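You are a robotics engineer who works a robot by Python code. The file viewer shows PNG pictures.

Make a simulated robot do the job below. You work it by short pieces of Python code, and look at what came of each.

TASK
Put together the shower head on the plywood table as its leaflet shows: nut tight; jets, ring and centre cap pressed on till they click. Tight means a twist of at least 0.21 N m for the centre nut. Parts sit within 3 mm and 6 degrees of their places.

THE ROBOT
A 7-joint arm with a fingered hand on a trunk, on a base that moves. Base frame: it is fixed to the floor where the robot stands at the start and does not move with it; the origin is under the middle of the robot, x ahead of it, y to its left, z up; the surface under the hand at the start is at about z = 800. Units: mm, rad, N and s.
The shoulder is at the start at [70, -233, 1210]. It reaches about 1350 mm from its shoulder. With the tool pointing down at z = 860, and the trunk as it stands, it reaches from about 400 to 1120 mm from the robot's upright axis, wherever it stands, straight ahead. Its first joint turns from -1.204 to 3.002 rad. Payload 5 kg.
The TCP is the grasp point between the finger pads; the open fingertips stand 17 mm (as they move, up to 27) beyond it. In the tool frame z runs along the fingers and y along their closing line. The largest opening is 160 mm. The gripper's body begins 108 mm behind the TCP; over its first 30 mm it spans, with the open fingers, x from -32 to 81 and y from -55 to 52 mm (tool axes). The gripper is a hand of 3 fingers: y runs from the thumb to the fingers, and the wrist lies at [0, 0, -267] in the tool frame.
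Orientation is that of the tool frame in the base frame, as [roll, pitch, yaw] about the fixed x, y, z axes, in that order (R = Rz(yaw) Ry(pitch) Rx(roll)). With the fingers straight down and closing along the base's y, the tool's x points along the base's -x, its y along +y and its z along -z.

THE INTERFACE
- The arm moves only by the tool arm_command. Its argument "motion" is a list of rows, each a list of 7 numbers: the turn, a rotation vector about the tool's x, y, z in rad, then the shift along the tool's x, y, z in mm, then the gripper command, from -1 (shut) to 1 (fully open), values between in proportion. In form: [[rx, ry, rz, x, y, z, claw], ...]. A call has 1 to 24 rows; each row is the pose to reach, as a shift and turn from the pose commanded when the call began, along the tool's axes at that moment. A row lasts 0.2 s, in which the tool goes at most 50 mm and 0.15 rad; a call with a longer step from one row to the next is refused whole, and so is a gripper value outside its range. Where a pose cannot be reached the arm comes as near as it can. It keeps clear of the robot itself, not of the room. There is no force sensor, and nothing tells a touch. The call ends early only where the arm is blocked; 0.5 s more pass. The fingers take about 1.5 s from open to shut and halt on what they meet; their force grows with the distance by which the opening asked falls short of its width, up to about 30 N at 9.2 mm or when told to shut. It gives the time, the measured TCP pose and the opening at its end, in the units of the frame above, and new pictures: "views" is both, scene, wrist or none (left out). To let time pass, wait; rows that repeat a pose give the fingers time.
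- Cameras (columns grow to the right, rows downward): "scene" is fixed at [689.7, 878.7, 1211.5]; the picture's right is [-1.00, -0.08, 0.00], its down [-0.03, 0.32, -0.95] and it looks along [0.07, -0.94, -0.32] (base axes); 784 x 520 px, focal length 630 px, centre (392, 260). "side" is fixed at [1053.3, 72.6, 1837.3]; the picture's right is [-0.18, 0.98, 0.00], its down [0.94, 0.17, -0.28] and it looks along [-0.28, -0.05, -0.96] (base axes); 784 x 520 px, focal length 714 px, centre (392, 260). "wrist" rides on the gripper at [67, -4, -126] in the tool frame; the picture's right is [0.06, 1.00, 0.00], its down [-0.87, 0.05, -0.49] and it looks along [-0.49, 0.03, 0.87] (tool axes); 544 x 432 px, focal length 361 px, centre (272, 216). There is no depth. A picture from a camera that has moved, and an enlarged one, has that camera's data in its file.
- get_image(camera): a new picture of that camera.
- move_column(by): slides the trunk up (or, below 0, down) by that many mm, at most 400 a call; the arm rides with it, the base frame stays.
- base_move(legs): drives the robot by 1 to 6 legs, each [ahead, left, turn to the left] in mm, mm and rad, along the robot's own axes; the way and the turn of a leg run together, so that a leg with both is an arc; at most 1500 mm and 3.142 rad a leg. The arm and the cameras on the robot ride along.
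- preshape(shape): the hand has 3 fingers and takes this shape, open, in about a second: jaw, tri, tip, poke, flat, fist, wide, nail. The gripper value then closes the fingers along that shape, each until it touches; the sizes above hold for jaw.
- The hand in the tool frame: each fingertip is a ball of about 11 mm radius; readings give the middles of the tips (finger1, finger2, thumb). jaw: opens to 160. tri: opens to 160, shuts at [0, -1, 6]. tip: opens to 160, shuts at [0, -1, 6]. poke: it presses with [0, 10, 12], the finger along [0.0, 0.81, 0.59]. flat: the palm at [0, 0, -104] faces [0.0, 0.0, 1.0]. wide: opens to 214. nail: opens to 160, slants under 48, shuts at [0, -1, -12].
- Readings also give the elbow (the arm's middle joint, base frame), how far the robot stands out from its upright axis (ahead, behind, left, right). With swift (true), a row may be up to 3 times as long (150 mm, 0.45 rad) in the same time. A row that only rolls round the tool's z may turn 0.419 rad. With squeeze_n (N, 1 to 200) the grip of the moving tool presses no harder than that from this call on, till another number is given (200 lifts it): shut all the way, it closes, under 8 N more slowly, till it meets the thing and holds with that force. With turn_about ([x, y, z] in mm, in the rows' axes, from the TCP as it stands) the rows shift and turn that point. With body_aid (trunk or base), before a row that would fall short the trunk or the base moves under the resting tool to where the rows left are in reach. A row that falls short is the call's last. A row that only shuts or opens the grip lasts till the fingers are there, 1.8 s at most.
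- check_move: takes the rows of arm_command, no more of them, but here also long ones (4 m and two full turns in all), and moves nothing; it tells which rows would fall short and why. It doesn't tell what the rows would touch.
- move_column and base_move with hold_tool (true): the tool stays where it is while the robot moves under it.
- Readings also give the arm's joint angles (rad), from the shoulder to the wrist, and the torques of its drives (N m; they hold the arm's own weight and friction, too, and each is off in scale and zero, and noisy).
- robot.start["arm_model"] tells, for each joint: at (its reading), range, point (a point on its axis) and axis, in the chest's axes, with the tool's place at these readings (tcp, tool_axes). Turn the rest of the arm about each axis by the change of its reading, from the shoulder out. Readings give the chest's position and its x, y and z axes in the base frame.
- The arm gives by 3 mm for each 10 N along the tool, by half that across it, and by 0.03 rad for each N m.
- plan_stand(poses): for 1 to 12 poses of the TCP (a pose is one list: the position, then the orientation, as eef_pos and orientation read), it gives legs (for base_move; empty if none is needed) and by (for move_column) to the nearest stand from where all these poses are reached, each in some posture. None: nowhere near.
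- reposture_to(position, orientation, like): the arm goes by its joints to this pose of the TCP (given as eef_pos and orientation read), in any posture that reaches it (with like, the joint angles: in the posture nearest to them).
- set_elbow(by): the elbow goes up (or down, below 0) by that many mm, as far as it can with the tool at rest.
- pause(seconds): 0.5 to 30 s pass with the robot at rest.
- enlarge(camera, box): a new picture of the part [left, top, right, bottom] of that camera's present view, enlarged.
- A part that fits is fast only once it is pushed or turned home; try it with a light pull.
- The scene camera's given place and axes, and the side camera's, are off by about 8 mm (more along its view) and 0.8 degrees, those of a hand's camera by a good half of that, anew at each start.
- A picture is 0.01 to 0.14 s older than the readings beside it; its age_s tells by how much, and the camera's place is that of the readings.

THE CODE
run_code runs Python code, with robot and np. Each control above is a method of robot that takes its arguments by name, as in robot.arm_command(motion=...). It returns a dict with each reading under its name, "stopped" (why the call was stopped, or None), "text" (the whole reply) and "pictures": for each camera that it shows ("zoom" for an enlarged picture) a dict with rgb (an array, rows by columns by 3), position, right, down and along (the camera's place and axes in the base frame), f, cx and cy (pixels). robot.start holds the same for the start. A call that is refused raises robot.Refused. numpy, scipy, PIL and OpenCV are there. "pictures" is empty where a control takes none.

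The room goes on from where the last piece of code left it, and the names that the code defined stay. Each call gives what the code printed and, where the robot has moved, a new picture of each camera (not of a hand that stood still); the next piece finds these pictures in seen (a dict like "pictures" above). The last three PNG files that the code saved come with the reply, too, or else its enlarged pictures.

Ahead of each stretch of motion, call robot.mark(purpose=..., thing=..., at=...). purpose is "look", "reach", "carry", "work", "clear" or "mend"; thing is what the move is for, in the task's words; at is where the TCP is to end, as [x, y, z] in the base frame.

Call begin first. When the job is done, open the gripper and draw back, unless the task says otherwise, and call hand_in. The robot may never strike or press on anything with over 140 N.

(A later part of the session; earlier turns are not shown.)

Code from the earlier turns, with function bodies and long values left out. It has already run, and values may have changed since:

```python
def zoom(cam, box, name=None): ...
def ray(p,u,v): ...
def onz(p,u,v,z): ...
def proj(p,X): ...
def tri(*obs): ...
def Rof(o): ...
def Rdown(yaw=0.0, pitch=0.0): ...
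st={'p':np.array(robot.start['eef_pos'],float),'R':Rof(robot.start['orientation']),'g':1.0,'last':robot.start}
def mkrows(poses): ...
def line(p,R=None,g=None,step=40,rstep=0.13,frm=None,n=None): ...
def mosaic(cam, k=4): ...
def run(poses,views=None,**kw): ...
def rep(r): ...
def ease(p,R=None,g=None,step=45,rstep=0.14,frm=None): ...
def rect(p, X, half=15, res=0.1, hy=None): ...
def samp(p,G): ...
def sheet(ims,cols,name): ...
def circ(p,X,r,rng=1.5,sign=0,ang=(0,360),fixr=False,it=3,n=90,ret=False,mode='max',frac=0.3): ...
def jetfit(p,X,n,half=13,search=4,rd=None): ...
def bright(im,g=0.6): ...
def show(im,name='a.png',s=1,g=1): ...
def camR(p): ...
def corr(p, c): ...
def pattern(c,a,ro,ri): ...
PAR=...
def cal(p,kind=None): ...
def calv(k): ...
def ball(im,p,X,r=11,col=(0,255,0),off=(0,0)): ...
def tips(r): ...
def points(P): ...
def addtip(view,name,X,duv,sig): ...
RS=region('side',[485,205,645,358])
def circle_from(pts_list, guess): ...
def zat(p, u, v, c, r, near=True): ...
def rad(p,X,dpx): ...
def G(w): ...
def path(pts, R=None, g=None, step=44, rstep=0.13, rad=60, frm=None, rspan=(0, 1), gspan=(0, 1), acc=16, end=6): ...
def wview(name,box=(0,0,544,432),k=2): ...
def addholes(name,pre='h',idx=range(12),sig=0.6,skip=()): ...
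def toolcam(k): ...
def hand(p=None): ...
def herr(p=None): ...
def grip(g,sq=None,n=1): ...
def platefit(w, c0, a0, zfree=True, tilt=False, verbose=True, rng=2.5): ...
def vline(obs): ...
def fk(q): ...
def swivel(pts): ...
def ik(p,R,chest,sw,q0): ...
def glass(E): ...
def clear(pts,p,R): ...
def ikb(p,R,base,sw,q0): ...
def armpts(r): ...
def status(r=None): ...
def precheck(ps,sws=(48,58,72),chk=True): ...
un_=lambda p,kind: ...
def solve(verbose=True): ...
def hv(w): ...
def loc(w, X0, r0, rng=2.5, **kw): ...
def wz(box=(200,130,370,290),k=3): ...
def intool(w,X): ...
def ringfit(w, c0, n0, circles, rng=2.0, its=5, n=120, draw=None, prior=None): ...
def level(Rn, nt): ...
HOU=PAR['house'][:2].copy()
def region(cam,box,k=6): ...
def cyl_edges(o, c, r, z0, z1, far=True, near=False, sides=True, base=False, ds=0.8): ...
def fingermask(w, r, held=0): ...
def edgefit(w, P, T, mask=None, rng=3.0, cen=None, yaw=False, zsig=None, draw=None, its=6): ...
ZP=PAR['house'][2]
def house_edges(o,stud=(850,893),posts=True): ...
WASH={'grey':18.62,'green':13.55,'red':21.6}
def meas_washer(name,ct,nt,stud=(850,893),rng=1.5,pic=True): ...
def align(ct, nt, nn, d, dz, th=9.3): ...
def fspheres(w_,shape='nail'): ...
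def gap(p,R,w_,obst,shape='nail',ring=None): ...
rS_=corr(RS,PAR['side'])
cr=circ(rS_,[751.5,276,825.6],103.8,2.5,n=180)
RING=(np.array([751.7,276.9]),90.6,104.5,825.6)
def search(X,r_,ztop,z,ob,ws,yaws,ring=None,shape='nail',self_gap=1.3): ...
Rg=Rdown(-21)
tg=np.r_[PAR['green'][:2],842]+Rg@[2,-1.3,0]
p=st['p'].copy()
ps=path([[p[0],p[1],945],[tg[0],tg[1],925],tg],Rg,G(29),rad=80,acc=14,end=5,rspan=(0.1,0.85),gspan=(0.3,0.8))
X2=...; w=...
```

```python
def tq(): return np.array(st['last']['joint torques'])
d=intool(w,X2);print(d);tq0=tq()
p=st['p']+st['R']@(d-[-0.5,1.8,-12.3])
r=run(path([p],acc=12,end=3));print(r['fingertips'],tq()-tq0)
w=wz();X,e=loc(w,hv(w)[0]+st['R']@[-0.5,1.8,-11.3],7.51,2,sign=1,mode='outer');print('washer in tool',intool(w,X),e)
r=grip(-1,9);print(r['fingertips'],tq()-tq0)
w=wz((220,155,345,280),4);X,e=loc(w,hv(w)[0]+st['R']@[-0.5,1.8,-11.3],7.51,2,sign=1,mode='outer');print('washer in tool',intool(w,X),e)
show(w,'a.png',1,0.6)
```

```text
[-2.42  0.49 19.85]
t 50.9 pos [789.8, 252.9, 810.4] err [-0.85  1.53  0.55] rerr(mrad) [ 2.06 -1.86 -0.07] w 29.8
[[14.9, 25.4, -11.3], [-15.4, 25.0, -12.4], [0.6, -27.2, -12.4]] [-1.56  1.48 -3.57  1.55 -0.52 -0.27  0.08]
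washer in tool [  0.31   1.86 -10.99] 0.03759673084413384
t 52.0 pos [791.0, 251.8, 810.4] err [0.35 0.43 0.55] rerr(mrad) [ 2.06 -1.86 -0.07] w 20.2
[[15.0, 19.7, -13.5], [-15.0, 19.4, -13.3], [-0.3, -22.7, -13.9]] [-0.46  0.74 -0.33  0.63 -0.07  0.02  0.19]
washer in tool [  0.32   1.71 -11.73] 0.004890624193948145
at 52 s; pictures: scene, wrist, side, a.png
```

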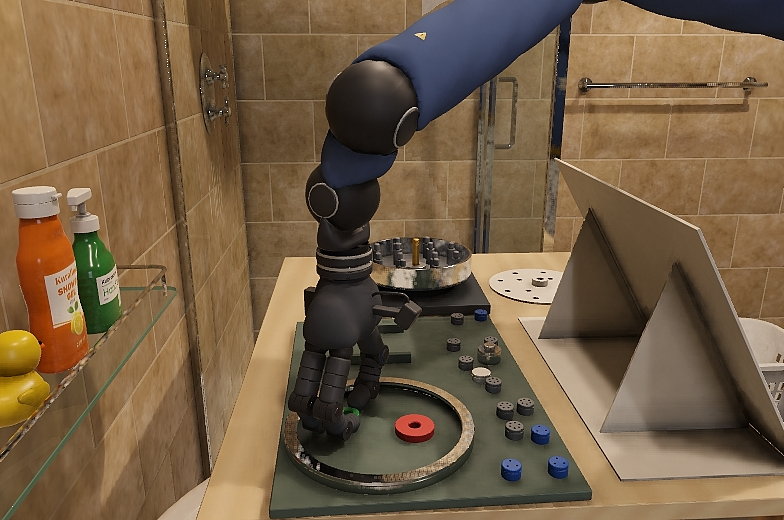

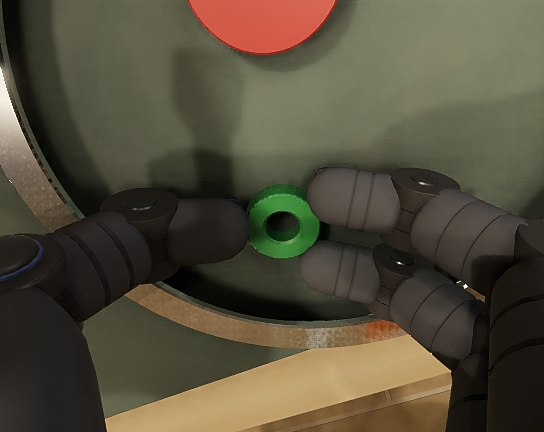

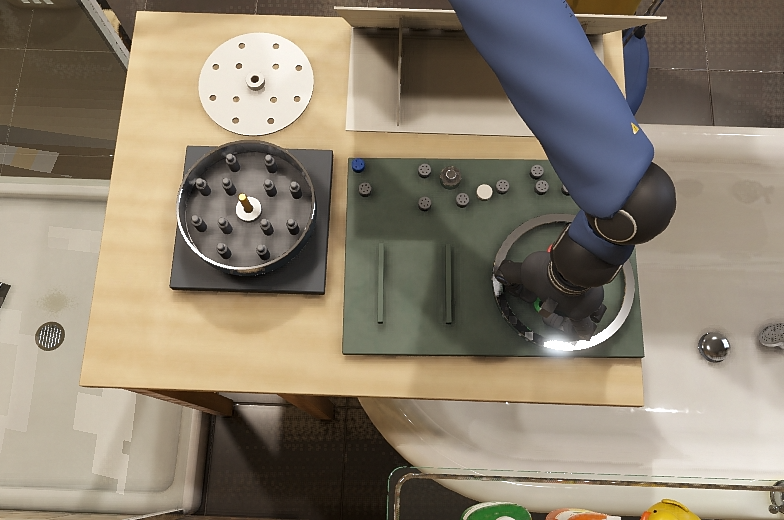

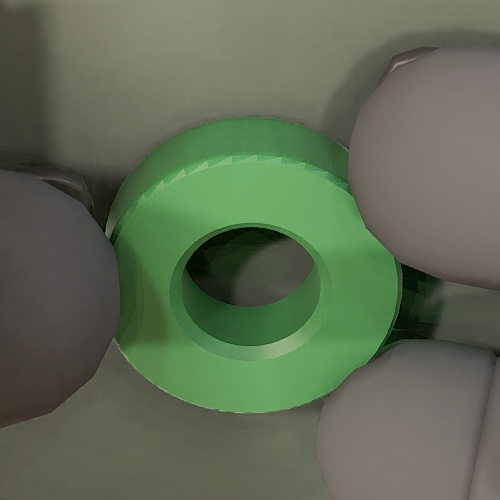

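```python
robot.mark(purpose='carry',thing='green washer',at=[735,-199,912])
p=st['p'].copy()
r=run([(p+[0,0,z],st['R'],-1) for z in (4,11,20,30)]);print(r['fingertips'])
def heldfit(name,ct,nt,rng=2.0):
    w=wz((220,155,345,280),4);h,R=hv(w);im=bright(w['rgb'],0.7).copy()
    c,nn,e=ringfit(w,h+R@ct,R@nt,WC[name],its=7,rng=rng,draw=im)
    print(R.T@(c-h),R.T@nn*100,round(e,3));show(im,'a.png');return R.T@(c-h),R.T@nn
WC={'green':[(13.97,0.55,0,'max',(95,265)),(7.51,0,0,'outer',(-180,180)),(13.97,8.8,0,'max',(-60,60))],'red':[(21.97,0.55,0,'max',(95,265)),(7.51,0,0,'outer',(-180,180)),(21.97,8.8,0,'max',(-60,60))]}
ct,nt=heldfit('green',np.array([0.3,1.7,-11]),np.array([0,0,-1.]))
```

```text
t 53.8 pos [792.3, 251.3, 840.5] err [ 1.65 -0.07  0.65] rerr(mrad) [-0.52 -3.01 -0.07] w 17.9
[[15.3, 19.4, -12.5], [-15.3, 19.6, -12.1], [-0.2, -21.7, -14.2]]
[  0.19   1.79 -10.75] [ -0.     4.34 -99.91] 0.036
at 54 s; pictures: scene, wrist, side, a.png
```

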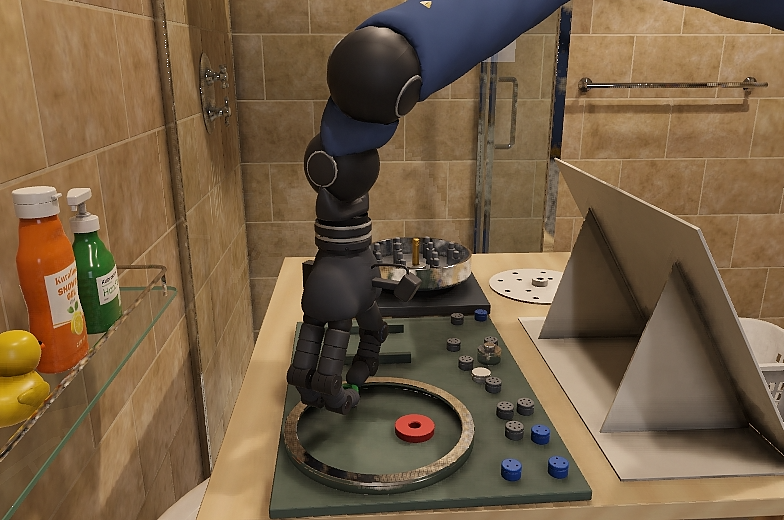

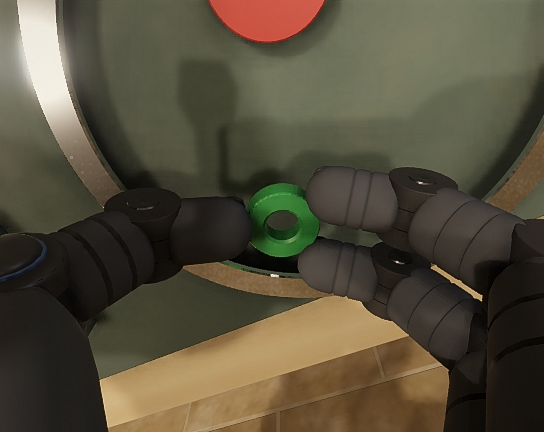

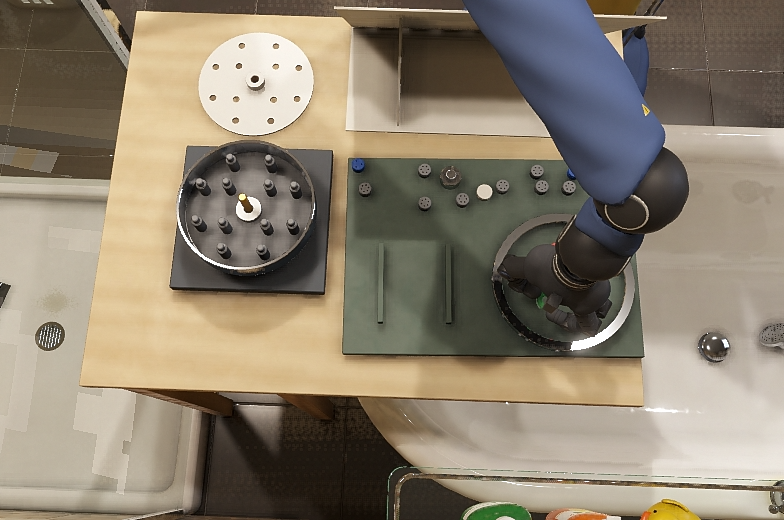

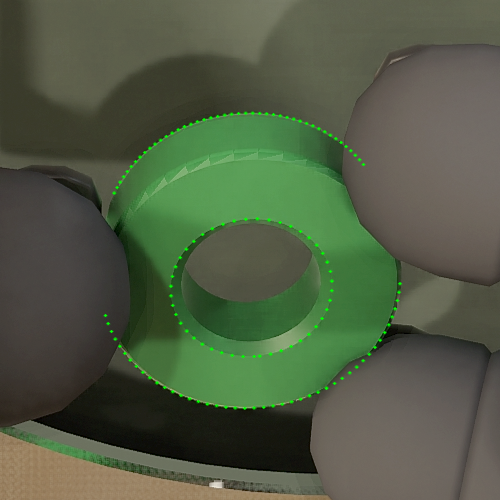

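```python
WC['grey']=[(18.62,0,0,'max',(-180,180)),(7.51,0,0,'outer',(-180,180))]
def meas_washer(name,ct,nt,stud=(868,893),rng=1.5,pic=True):
    w=cal(region('wrist',(70,0,470,300),4));h,R=hv(w);im=bright(w['rgb'],0.6).copy()
    c,nn,e=ringfit(w,h+R@ct,R@nt,WC[name],its=7,rng=rng,draw=im);ct,nt=R.T@(c-h),R.T@nn
    mk=fingermask(w,st['last'],(ct+[0,0,4],WASH[name]+2.5))
    x,e2,n_=edgefit(w,*house_edges(w['position'],stud),mask=mk,cen=PAR['house'][:3],yaw=True,draw=im)
    d=c-9.3*nn-x[:3]-np.r_[HOU,PAR['studz']]
    print('in tool',ct,nt*100,'fit %.3f %.3f %d'%(e,e2,n_),'| normal',nn*100,'| hand off cmd',h-x[:3]-st['p'],'yaw',x[3].round(2),'| bottom centre - stud top',d)
    if pic: show(im,'a.png',0.6)
    return ct,nt,nn,d
Rg=level(Rdown(-21),nt);tgt=np.r_[HOU,903+9.3+6]-Rg@ct-[1.2,-1.5,0]
p=st['p'].copy()
ps=path([[p[0]-10,p[1]-60,940],[tgt[0],tgt[1],942],tgt],Rg,rad=70,acc=10,end=4,step=40,rspan=(0.15,0.85))
if precheck(ps):
    r=run(ps);status();print(r['fingertips'])
    ct,nt,nn,d=meas_washer('green',ct,nt)
```

```text
17 rows; min clear glass/board [[155.0, 138.0], [133.0, 138.0], [112.0, 126.0]] every row is in reach
t 57.8 pos [733.0, -201.3, 908.6] err [-0.8  -2.8   1.12] rerr(mrad) [-3.69 -1.8   3.92] w 17.8
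swivel 60 elbow [322.1, -329.2, 1394.4] clear glass 127 board 153 q [2.0, 0.578, -2.217, 1.475, -1.164, 0.407, 0.986]
[[14.9, 19.0, -12.2], [-15.3, 19.6, -12.1], [0.2, -22.1, -13.4]]
in tool [ -0.04   1.41 -10.19] [  -0.66   -0.01 -100.  ] fit 0.048 0.133 379 | normal [-0.88 -4.16 99.91] | hand off cmd [-0.8  -3.46 -0.89] yaw -0.01 | bottom centre - stud top [-1.83 -1.97  4.49]
at 58 s; pictures: scene, wrist, side, a.png
```

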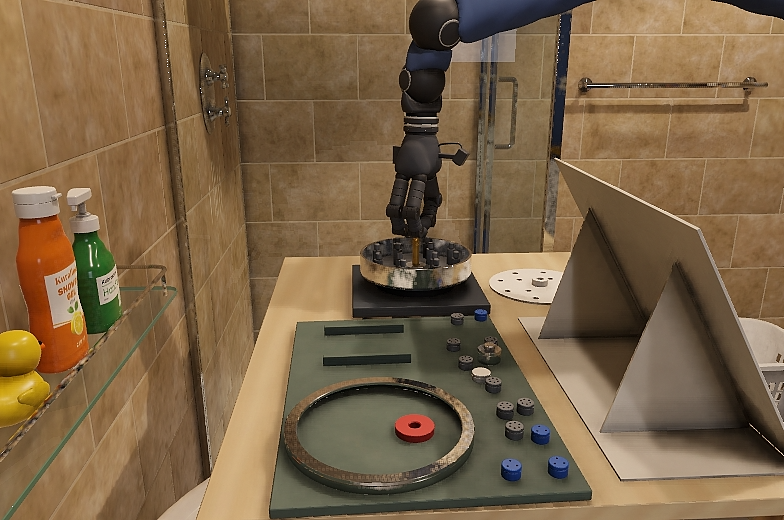

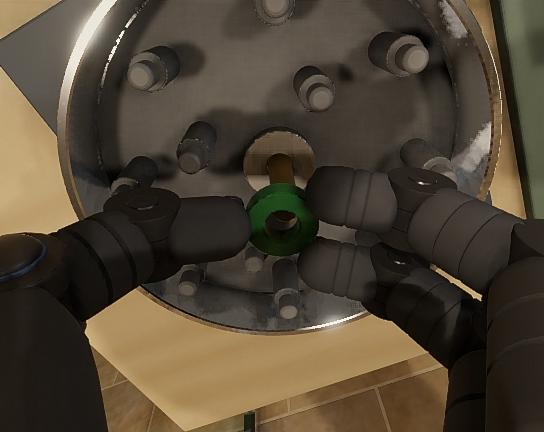

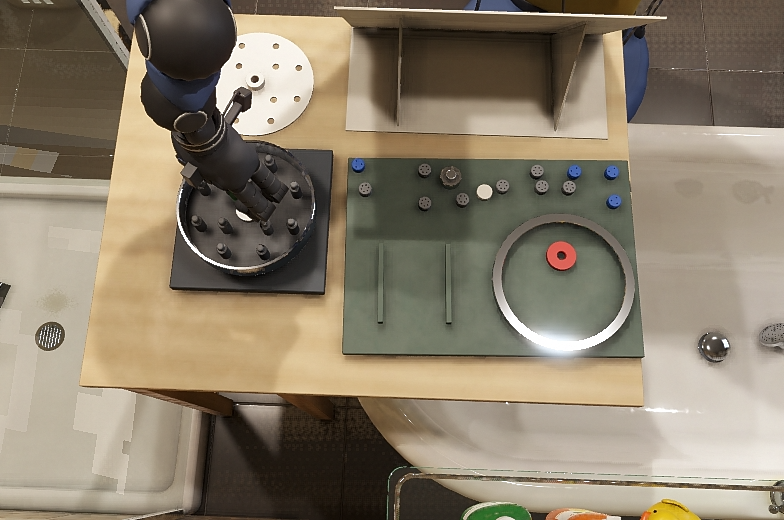

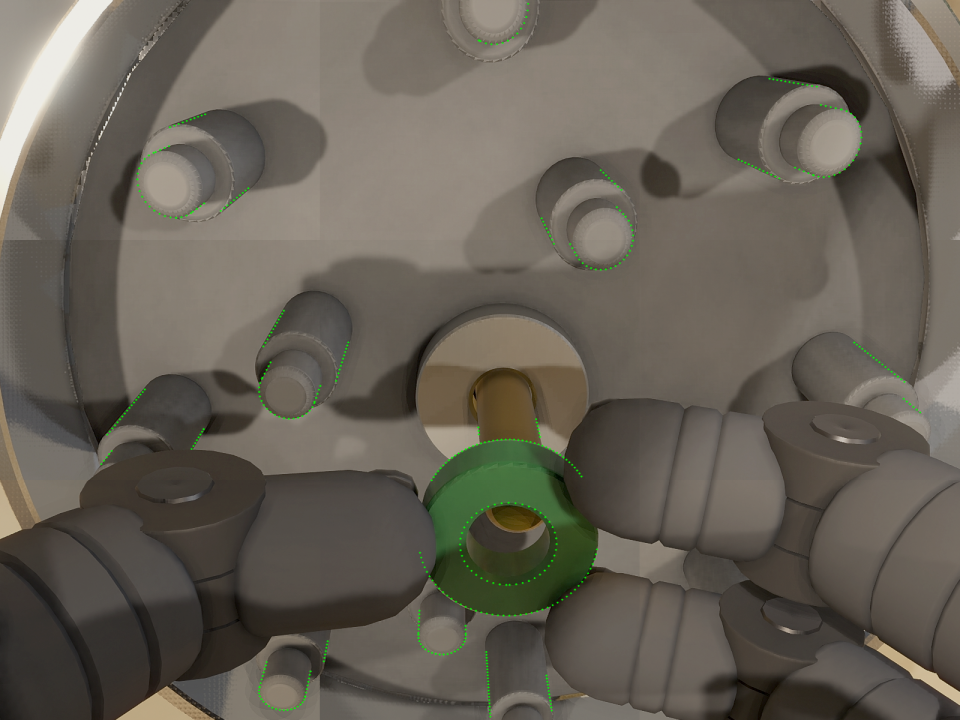

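```python
p1,R1=align(ct,nt,nn,d,0)
robot.mark(purpose='carry',thing='green washer',at=(p1-[0,0,13]).tolist())
tq0=tq()
r=run([(p1+[0,0,z],R1,-1) for z in (2.8,0.5,-3,-8,-13)]);print(r['fingertips'],tq()-tq0)
ct,nt,nn,d=meas_washer('green',ct,nt,stud=(868,880))
```

```text
t 59.2 pos [736.3, -198.5, 894.0] err [ 0.68 -1.93  3.95] rerr(mrad) [-3.34 -6.52  4.78] w 18.3
[[15.0, 17.6, -13.6], [-14.9, 17.3, -13.1], [-0.4, -21.2, -13.6]] [-5.66 -1.71 -2.67  3.85  0.48  0.38  0.02]
in tool [  0.56   1.67 -11.31] [  8.2   23.44 -96.87] fit 0.047 0.132 350 | normal [-0.57 25.37 96.73] | hand off cmd [ 0.14 -2.3   2.34] yaw -0.12 | bottom centre - stud top [ 0.45 -0.71 -8.35]
at 59 s; pictures: scene, wrist, side, a.png
```

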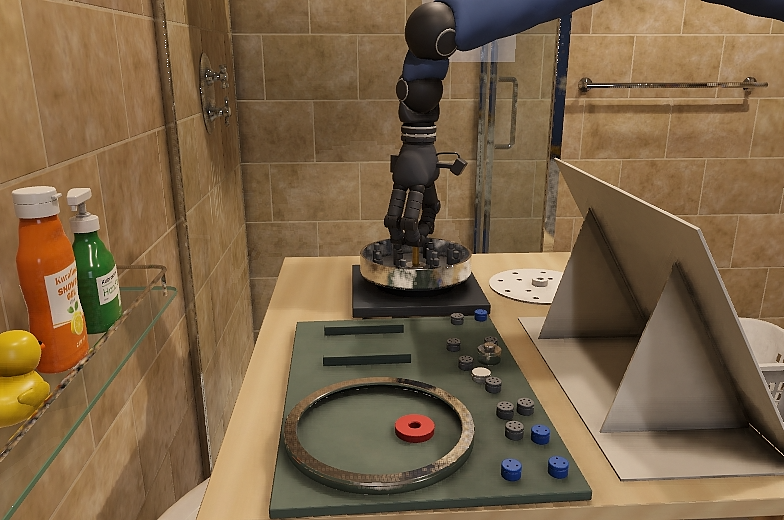

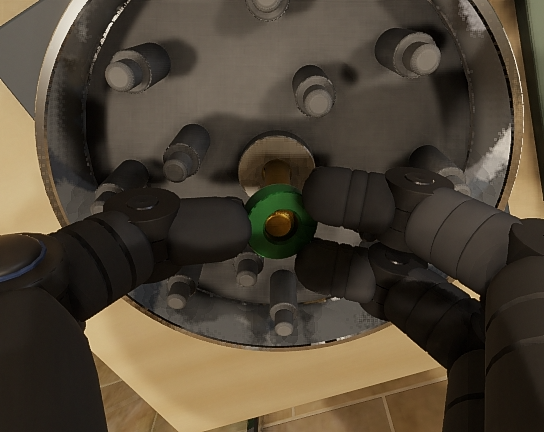

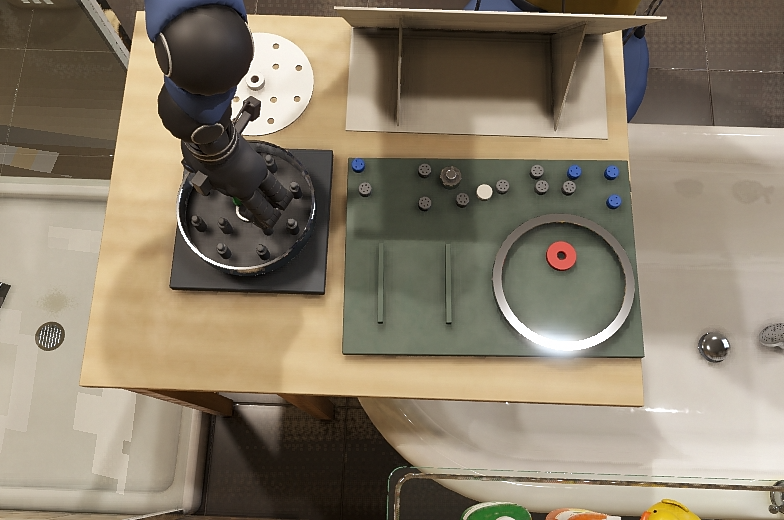

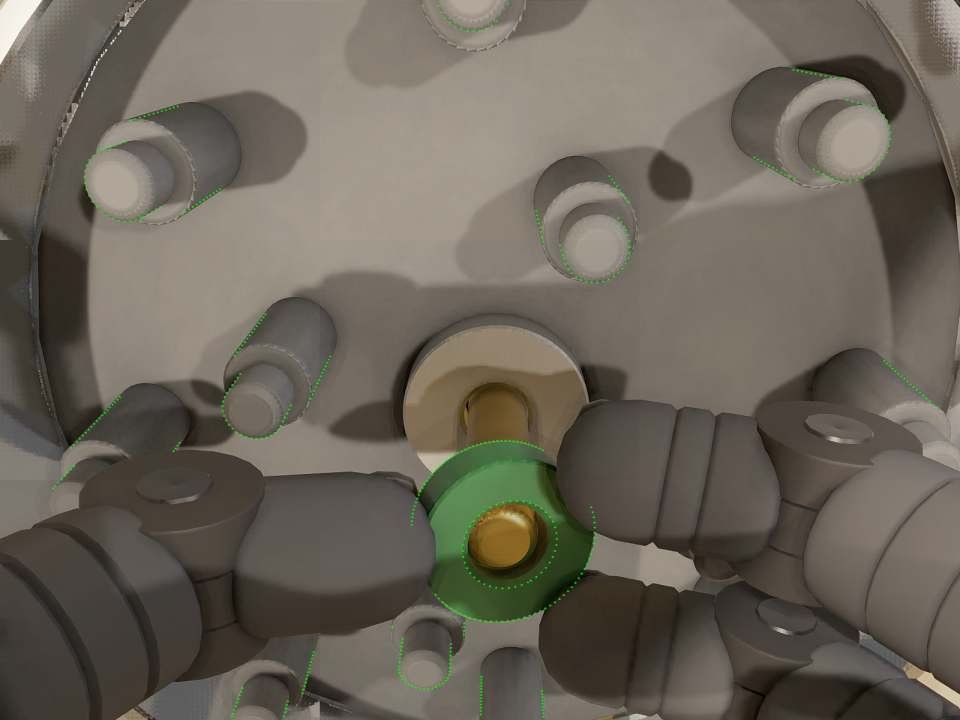

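```python
robot.mark(purpose='clear',thing='green washer',at=(st['p']+[0,0,3]).tolist())
p=st['p']+[0,0,2.5]
r=run([(p,st['R'],-1),(p,st['R'],G(40)),(p,st['R'],G(40))]);print(r['fingertips'],tq()-tq0)
show(wz((200,120,360,280),4),'a.png',1,0.6)
```

```text
t 60.9 pos [735.5, -197.7, 892.3] err [-0.12 -1.13 -0.25] rerr(mrad) [-2.28 -3.71  4.78] w 39.0
[[15.1, 29.7, -12.0], [-15.2, 30.0, -11.9], [-0.3, -32.2, -12.8]] [ 0.34 -0.54 -0.74  2.1  -0.23 -0.09 -0.07]
at 61 s; pictures: scene, wrist, side, a.png
```

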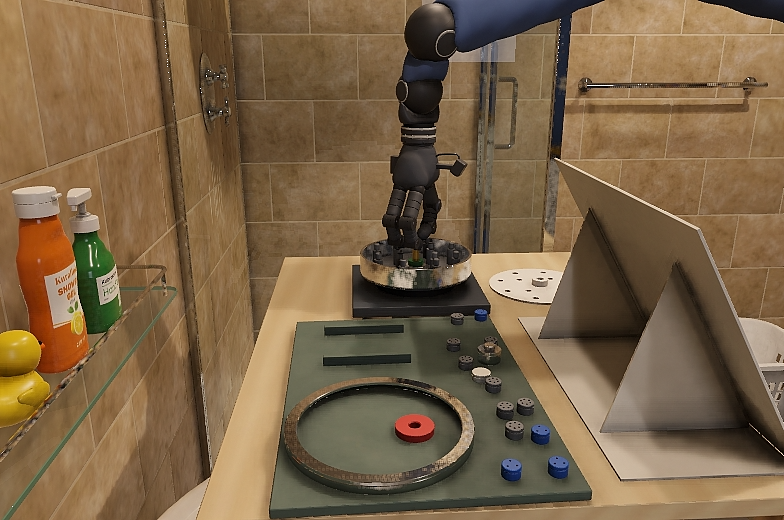

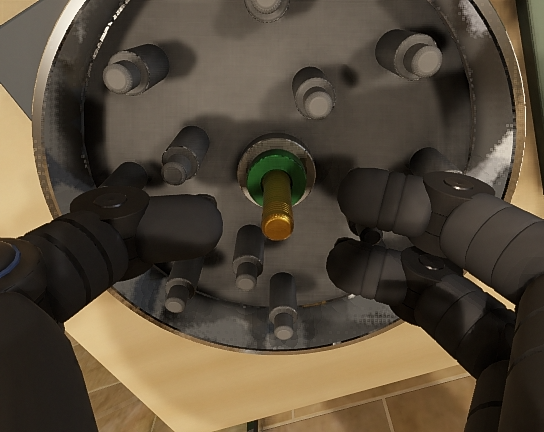

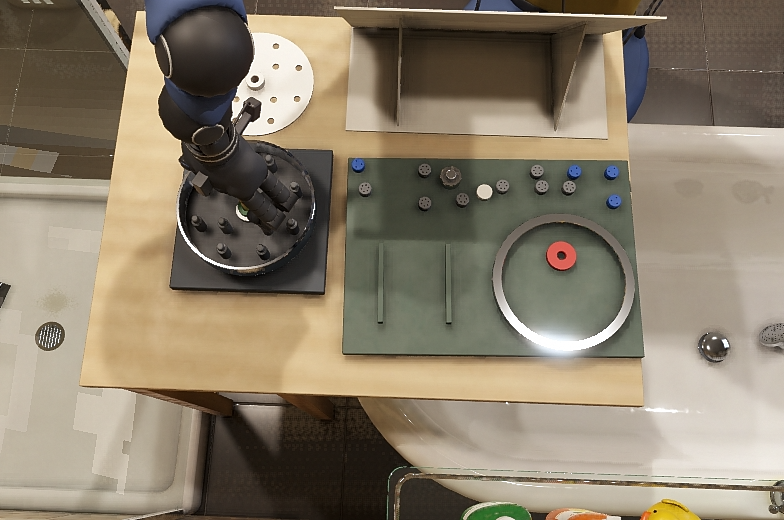

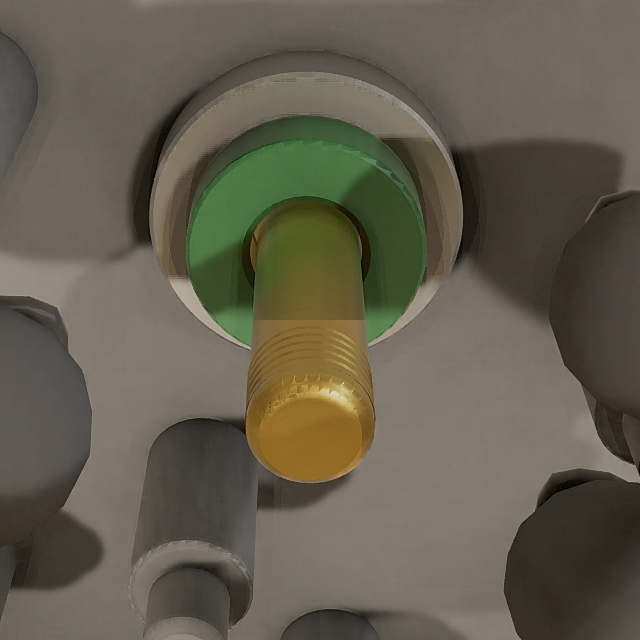

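```python
WH=cal(region('wrist',(60,0,480,350),5));mk=fingermask(WH,st['last']);o_=WH['position']
PP=pattern(PAR['house'][:3],PAR['house'][3],*PAR['rad'])
def trial(rp,dz,rq):
    E=[cyl_edges(o_,X,rp,ZP-10,ZP-dz) for X in PP]+[cyl_edges(o_,X,rq,ZP-38,ZP-13,far=False) for X in PP]
    return edgefit(WH,np.vstack([e[0] for e in E]),np.vstack([e[1] for e in E]),mask=mk,cen=PAR['house'][:3],yaw=True,rng=2.5)
for a in ((5,1.4,7.5),(4.9,1.4,7.5),(5.1,1.4,7.5),(5,1.0,7.5),(5,1.8,7.5),(5,1.4,7.7),(5,1.4,7.3),(5.1,1.4,7.7),(5.1,1.8,7.7)): print(a,trial(*a))
im=bright(WH['rgb'],0.6).copy()
x,e,n_=edgefit(WH,*house_edges(o_,(868,900)),mask=mk,cen=PAR['house'][:3],yaw=True,draw=im)
for X in list(PP):
    c=circ(WH,X+x[:3],3.5,0.9);print((c[0]-X-x[:3])[:2].round(2),round(c[1],2),round(c[2],2),end='; ')
print();X=np.r_[HOU,PAR['studz']]+x[:3];c=circ(WH,X,4.4,1.0);print('stud flat',c[0]-X,c[1:])
show(im[:1400,200:1900],'a.png')
```

```text
(5, 1.4, 7.5) (array([ 0.18, -0.07,  1.46, -0.13]), 0.14154272707217255, 475)
(4.9, 1.4, 7.5) (array([0.  , 0.02, 1.73, 0.07]), 0.13902711066331236, 458)
(5.1, 1.4, 7.5) (array([-0.16, -0.06,  1.53, -0.1 ]), 0.14411106252236675, 459)
(5, 1.0, 7.5) (array([ 0.19, -0.07,  1.05, -0.13]), 0.1416764272549302, 483)
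(5, 1.8, 7.5) (array([ 0.18, -0.06,  1.85, -0.12]), 0.13711746594877824, 467)
(5, 1.4, 7.7) (array([ 0.18, -0.07,  1.45, -0.14]), 0.0728002977951305, 474)
(5, 1.4, 7.3) (array([ 0.19, -0.07,  1.45, -0.14]), 0.10302201271650374, 410)
(5.1, 1.4, 7.7) (array([ 0.08, -0.06,  1.34, -0.13]), 0.08232553481044214, 474)
(5.1, 1.8, 7.7) (array([ 0.08, -0.05,  1.74, -0.13]), 0.08623888902558285, 474)
[ 0.08 -0.51] 3.82 0.19; [ 1.58 -0.38] 2.75 0.18; [0.54 0.26] 3.98 0.1; [-1.13  0.44] 3.36 0.16; [0.9  0.14] 3.39 0.23; [-0.09 -0.06] 3.62 0.04; [-0.05 -0.02] 3.62 0.04; [-0.25  0.29] 2.87 0.25; [ 0.18 -0.3 ] 3.89 0.09; [0.27 0.1 ] 3.75 0.08; [ 0.04 -0.01] 3.57 0.04; [ 0.06 -0.07] 3.68 0.06; 
stud flat [0.01 0.01 0.  ] (np.float64(4.824718021757289), 0.12225418537468746)
at 61 s; pictures: a.png
```

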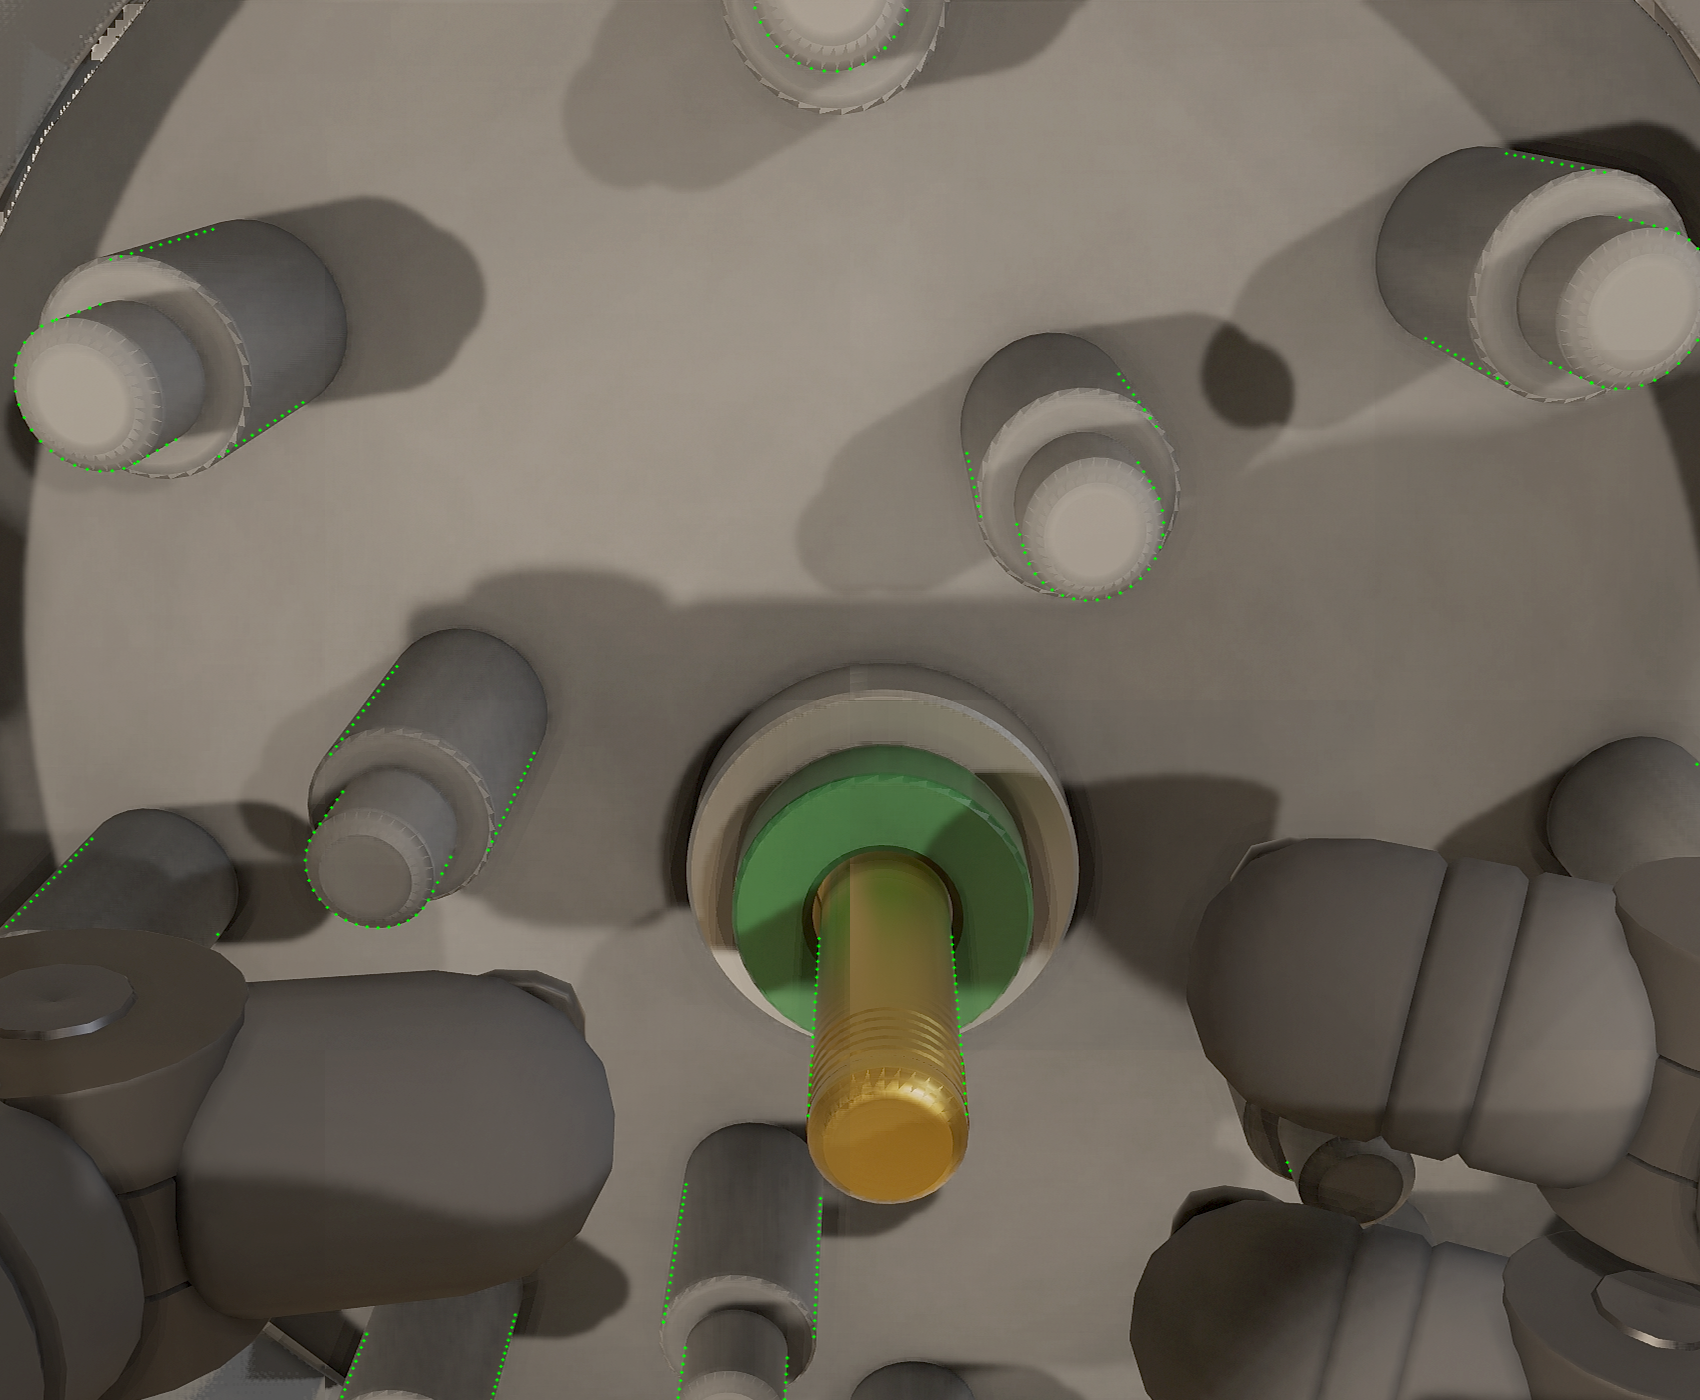

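```python
def house_edges(o,stud=(850,893),posts=True):
    E=[]
    for X in pattern(PAR['house'][:3],PAR['house'][3],*PAR['rad']):
        E.append(cyl_edges(o,X,5.0,ZP-10,ZP-1.4))
        if posts: E.append(cyl_edges(o,X,7.75,ZP-38,ZP-13,far=False))
    if stud: E.append(cyl_edges(o,PAR['house'],6.0,*stud,far=False))
    return np.vstack([e[0] for e in E]),np.vstack([e[1] for e in E])
Rg=Rdown(0);tg=np.r_[PAR['red'][:2],842]+Rg@[-1.5,-1.3,0]
p=st['p'].copy()
ps=path([[p[0],p[1],945],[tg[0],tg[1],925],tg],Rg,G(45),rad=80,acc=14,end=5,rspan=(0.1,0.85),gspan=(0.3,0.8))
if precheck(ps):
    robot.mark(purpose='reach',thing='red washer',at=[tg[0],tg[1],810])
    r=run(ps);status();print(r['fingertips'])
    w=wz((190,100,370,270),4);h,R=hv(w);im=bright(w['rgb'],0.7).copy()
    c,nn,e=ringfit(w,PAR['red'],[0,0,1],WC['red'],its=7,rng=3.5,draw=im,prior=(np.array([0,0,1.]),0.002));d=intool(w,c);print(c,nn,e,'in tool',d)
    show(im)
```

```text
16 rows; min clear glass/board [[159.0, 129.0], [136.0, 129.0], [114.0, 129.0]] every row is in reach
t 64.5 pos [714.4, 268.5, 841.4] err [ 0.24 -0.94 -0.6 ] rerr(mrad) [-3.59  3.   -0.59] w 42.5
swivel 59 elbow [482.0, -59.3, 1364.5] clear glass 349 board 162 q [1.88, 0.028, -2.033, 1.546, -1.129, 0.314, 1.276]
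[[14.8, 32.7, -11.2], [-14.9, 32.6, -11.6], [0.0, -33.4, -12.5]]
[711.35 270.42 821.55] [-0. -0.  1.] 0.027466707310981775 in tool [ 2.21  2.91 20.29]
at 64 s; pictures: scene, wrist, side, a.png
```

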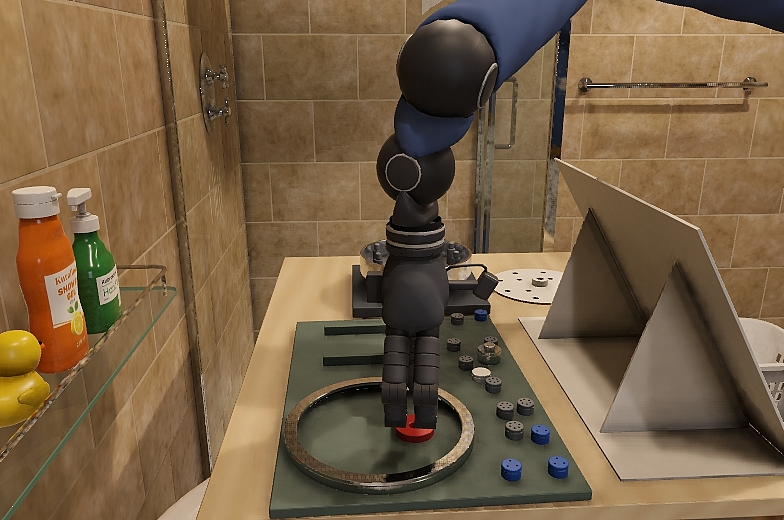

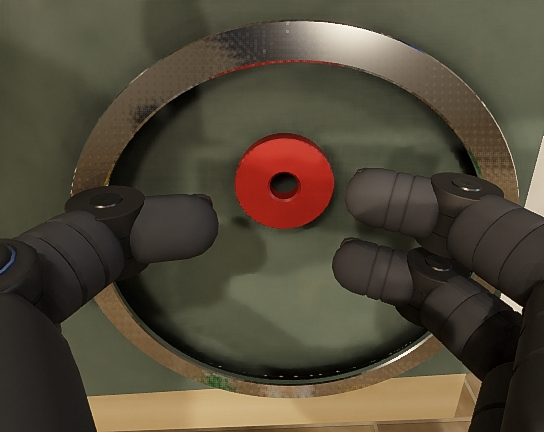

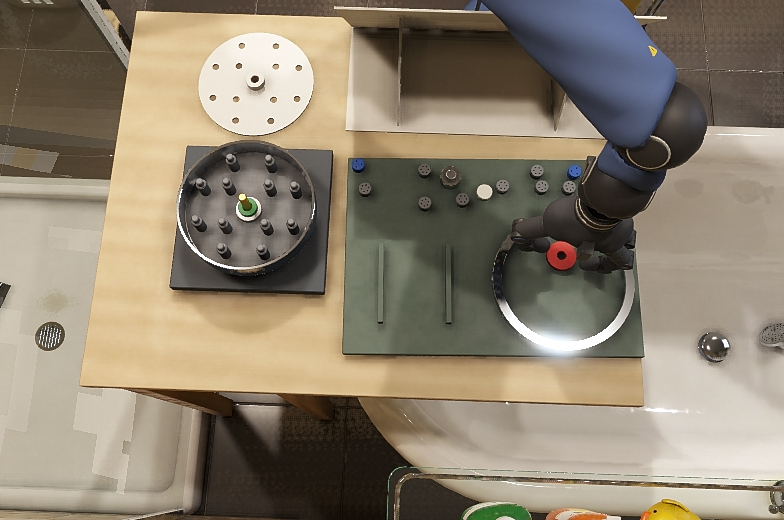

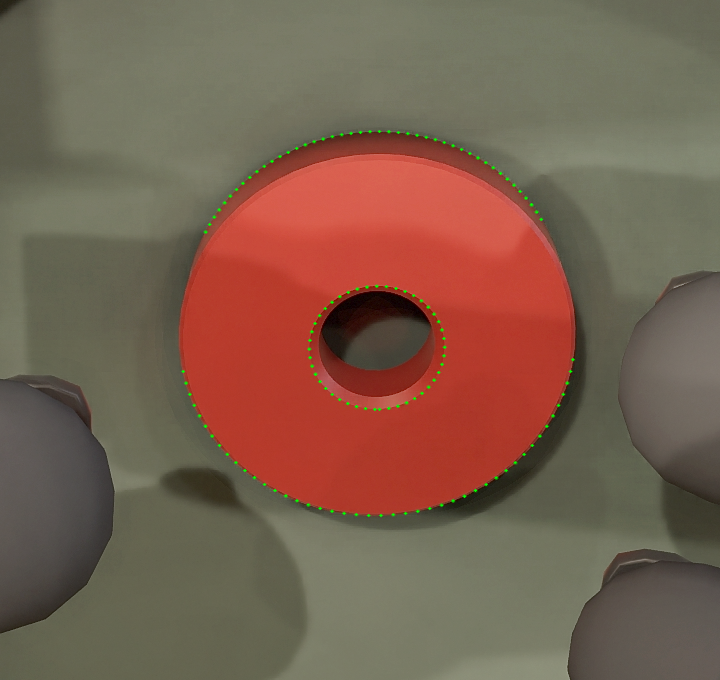

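```python
tq0=tq()
p=st['p']+st['R']@(d-[0.4,1.6,-12.2])
r=run(path([p],acc=12,end=3));print(r['fingertips'],tq()-tq0)
ct,nt=heldfit('red',np.array([0.8,1.6,-11]),np.array([0,0,-1.]))
if abs(ct[2]+11.2)<1 and abs(ct[0])<2:
    r=grip(-1,9);print(r['fingertips'],tq()-tq0)
    ct,nt=heldfit('red',ct,nt)
    robot.mark(purpose='carry',thing='red washer',at=[735,-199,912])
    p=st['p'].copy()
    r=run([(p+[0,0,z],st['R'],-1) for z in (4,11,20,30)]);print(r['fingertips'])
    ct,nt=heldfit('red',ct,nt)
```

```text
t 65.4 pos [712.8, 269.7, 810.9] err [ 0.45 -1.05  1.39] rerr(mrad) [-3.59  1.   -0.59] w 43.0
[[14.8, 32.7, -11.2], [-15.1, 31.8, -12.8], [0.0, -33.4, -12.5]] [-0.69  0.03 -1.3   2.21 -0.17  0.24  0.01]
[  0.53   1.28 -10.52] [   0.21   -0.65 -100.  ] 0.026
t 66.3 pos [711.7, 270.7, 810.0] err [-0.65 -0.05  0.49] rerr(mrad) [-1.59  3.   -0.59] w 37.4
[[14.6, 28.9, -11.6], [-15.1, 29.0, -12.4], [0.0, -29.1, -14.0]] [ 0.13 -1.15 -2.3   0.56 -0.29  0.34 -0.16]
[  0.34   1.99 -11.2 ] [   0.25   -0.29 -100.  ] 0.03
t 67.6 pos [710.9, 269.8, 839.1] err [-1.45 -0.95 -0.41] rerr(mrad) [-3.59  1.   -0.59] w 35.4
[[15.1, 28.5, -12.0], [-14.5, 28.0, -11.5], [-0.1, -29.0, -12.8]]
[  0.33   1.8  -10.44] [ -0.81  -1.84 -99.98] 0.03
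at 68 s; pictures: scene, wrist, side, a.png
```

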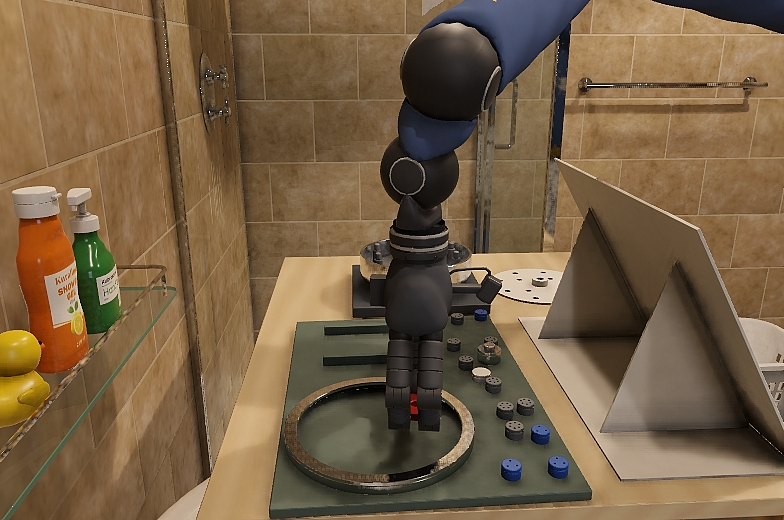

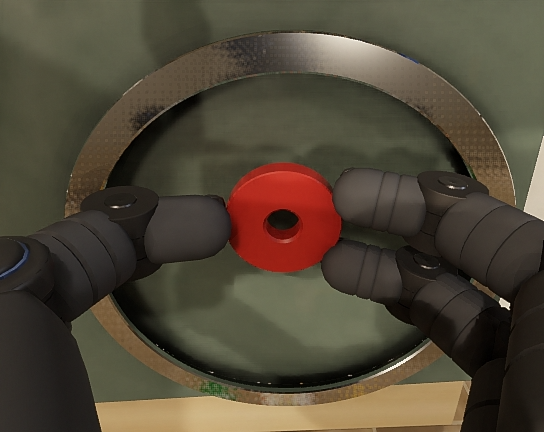

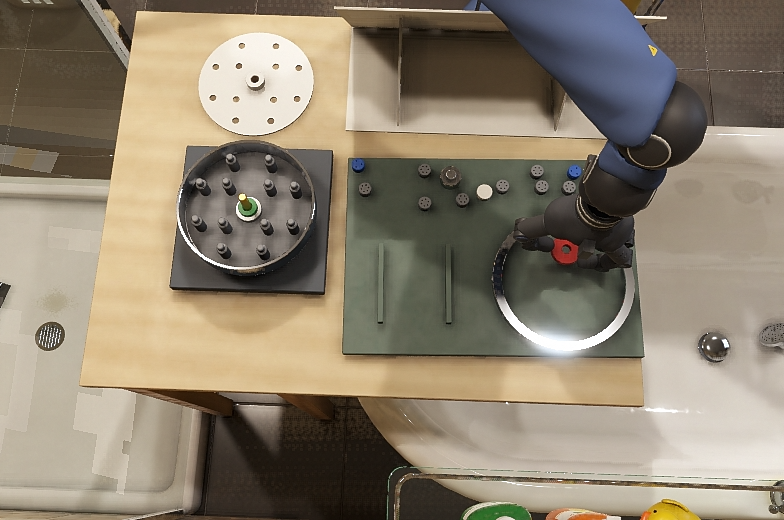

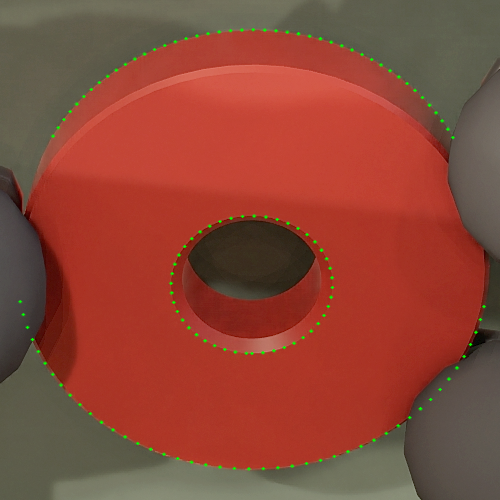

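```python
Rg=level(Rdown(0),nt);tgt=np.r_[HOU,903+9.3+7]-Rg@ct-[-0.5,-2.6,-0.3]
p=st['p'].copy()
ps=path([[p[0]+5,p[1]-60,940],[tgt[0],tgt[1],942],tgt],Rg,rad=70,acc=10,end=4,step=40,rspan=(0.15,0.85))
if precheck(ps):
    r=run(ps);status();print(r['fingertips'])
    ct,nt,nn,d=meas_washer('red',ct,nt,stud=None)
    if np.linalg.norm(d[:2])<4 and 4<d[2]<10:
        p1,R1=align(ct,nt,nn,d,1.0)
        robot.mark(purpose='carry',thing='red washer',at=(p1-[0,0,14]).tolist())
        r=run(line(p1,R1,n=2))
        ct,nt,nn,d=meas_washer('red',ct,nt,stud=None)
```

```text
17 rows; min clear glass/board [[160.0, 125.0], [137.0, 125.0], [115.0, 125.0]] every row is in reach
t 71.5 pos [735.2, -201.2, 909.3] err [-1.01 -3.11  0.1 ] rerr(mrad) [-0.2  -0.91  2.52] w 35.4
swivel 58 elbow [334.8, -316.6, 1400.2] clear glass 132 board 161 q [2.011, 0.546, -2.236, 1.475, -1.185, 0.382, 0.637]
[[15.1, 28.5, -12.0], [-14.5, 28.0, -11.5], [-0.1, -29.0, -12.8]]
in tool [  0.19   1.73 -10.21] [ -1.    -2.24 -99.97] fit 0.029 0.044 316 | normal [ -0.07  -0.2  100.  ] | hand off cmd [-0.92 -3.   -1.46] yaw -0.05 | bottom centre - stud top [-0.3  -0.44  5.56]
t 72.8 pos [735.9, -199.4, 906.5] err [-0.62 -1.75  1.86] rerr(mrad) [ 1.84 -1.62  2.52] w 35.4
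in tool [  0.19   1.74 -10.19] [ -0.96  -2.49 -99.96] fit 0.027 0.037 322 | normal [  0.02  -0.58 100.  ] | hand off cmd [-0.53 -2.75 -0.53] yaw -0.11 | bottom centre - stud top [0.41 0.27 1.92]
at 73 s; pictures: scene, wrist, side, a.png
```

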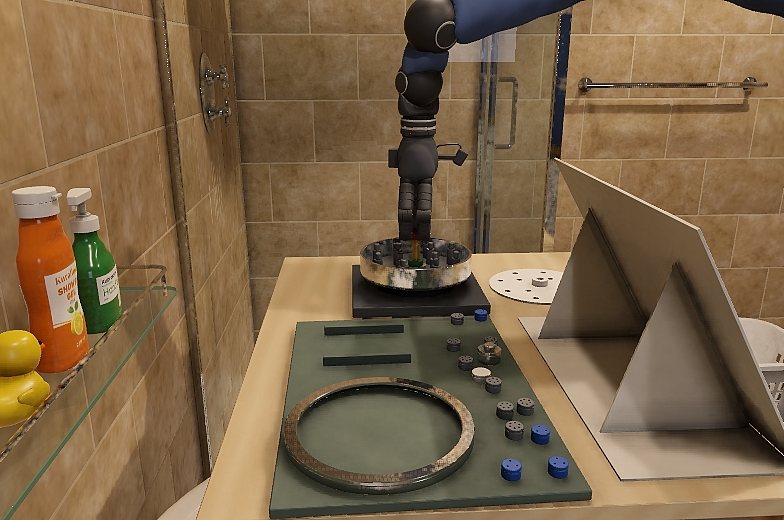

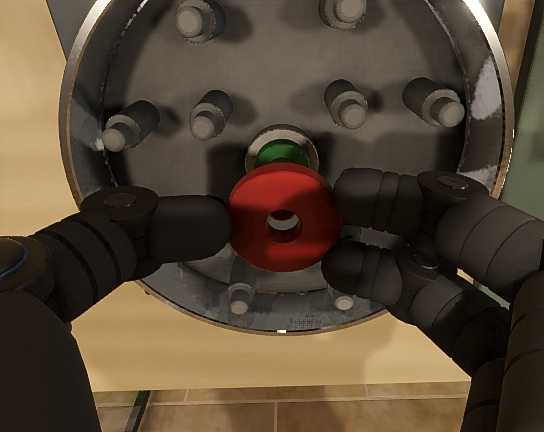

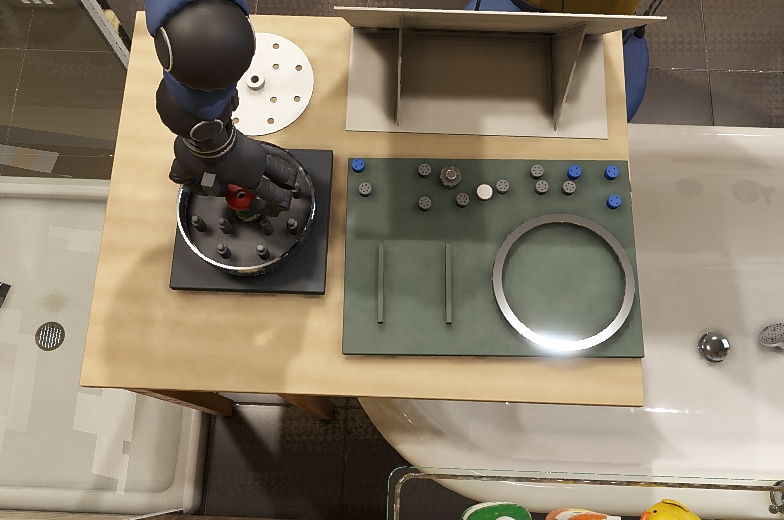

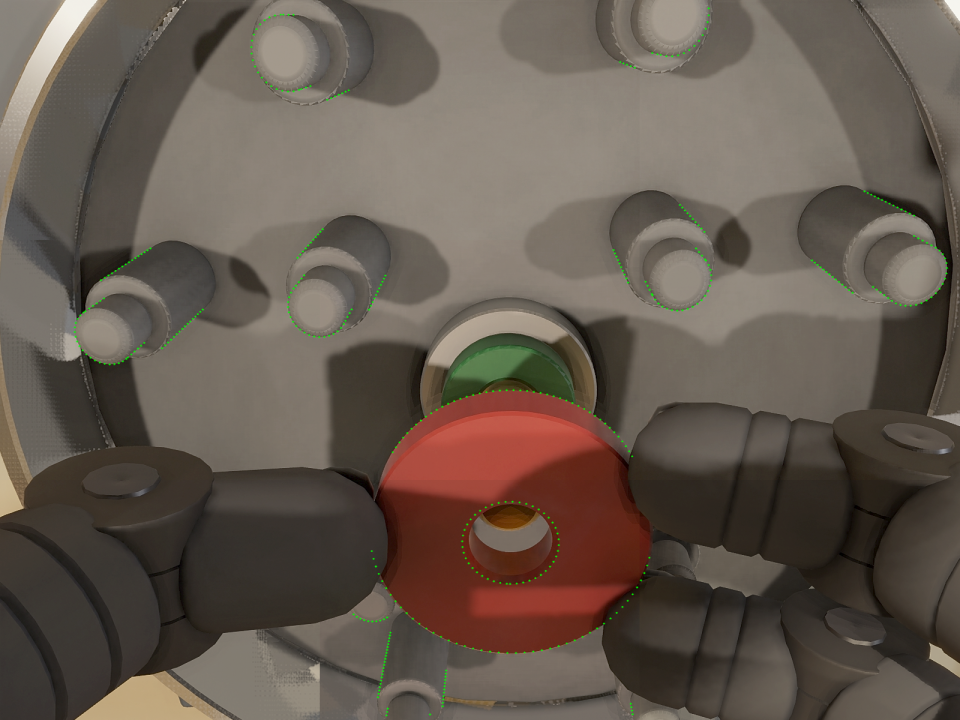

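```python
p1=st['p']-d*[0.6,0.6,1];tq0=tq()
r=run([(p1+[0,0,z],st['R'],-1) for z in (-1,-5,-10,-13)]);print(r['fingertips'],tq()-tq0)
ct,nt,nn,d=meas_washer('red',ct,nt,stud=None)
```

```text
t 74.0 pos [736.0, -197.9, 892.2] err [-0.27 -0.08  2.48] rerr(mrad) [ 1.83 -1.62  0.52] w 34.8
[[15.1, 28.5, -12.0], [-14.5, 28.0, -11.5], [-0.1, -29.0, -12.8]] [-0.36 -1.43  1.19  1.57  0.8   0.63  0.06]
in tool [  0.26   1.35 -10.15] [ -1.87  -2.35 -99.95] fit 0.012 0.035 331 | normal [  0.89  -0.27 100.  ] | hand off cmd [-0.44 -1.88  0.87] yaw -0.18 | bottom centre - stud top [  0.09   0.58 -11.64]
at 74 s; pictures: scene, wrist, side, a.png
```

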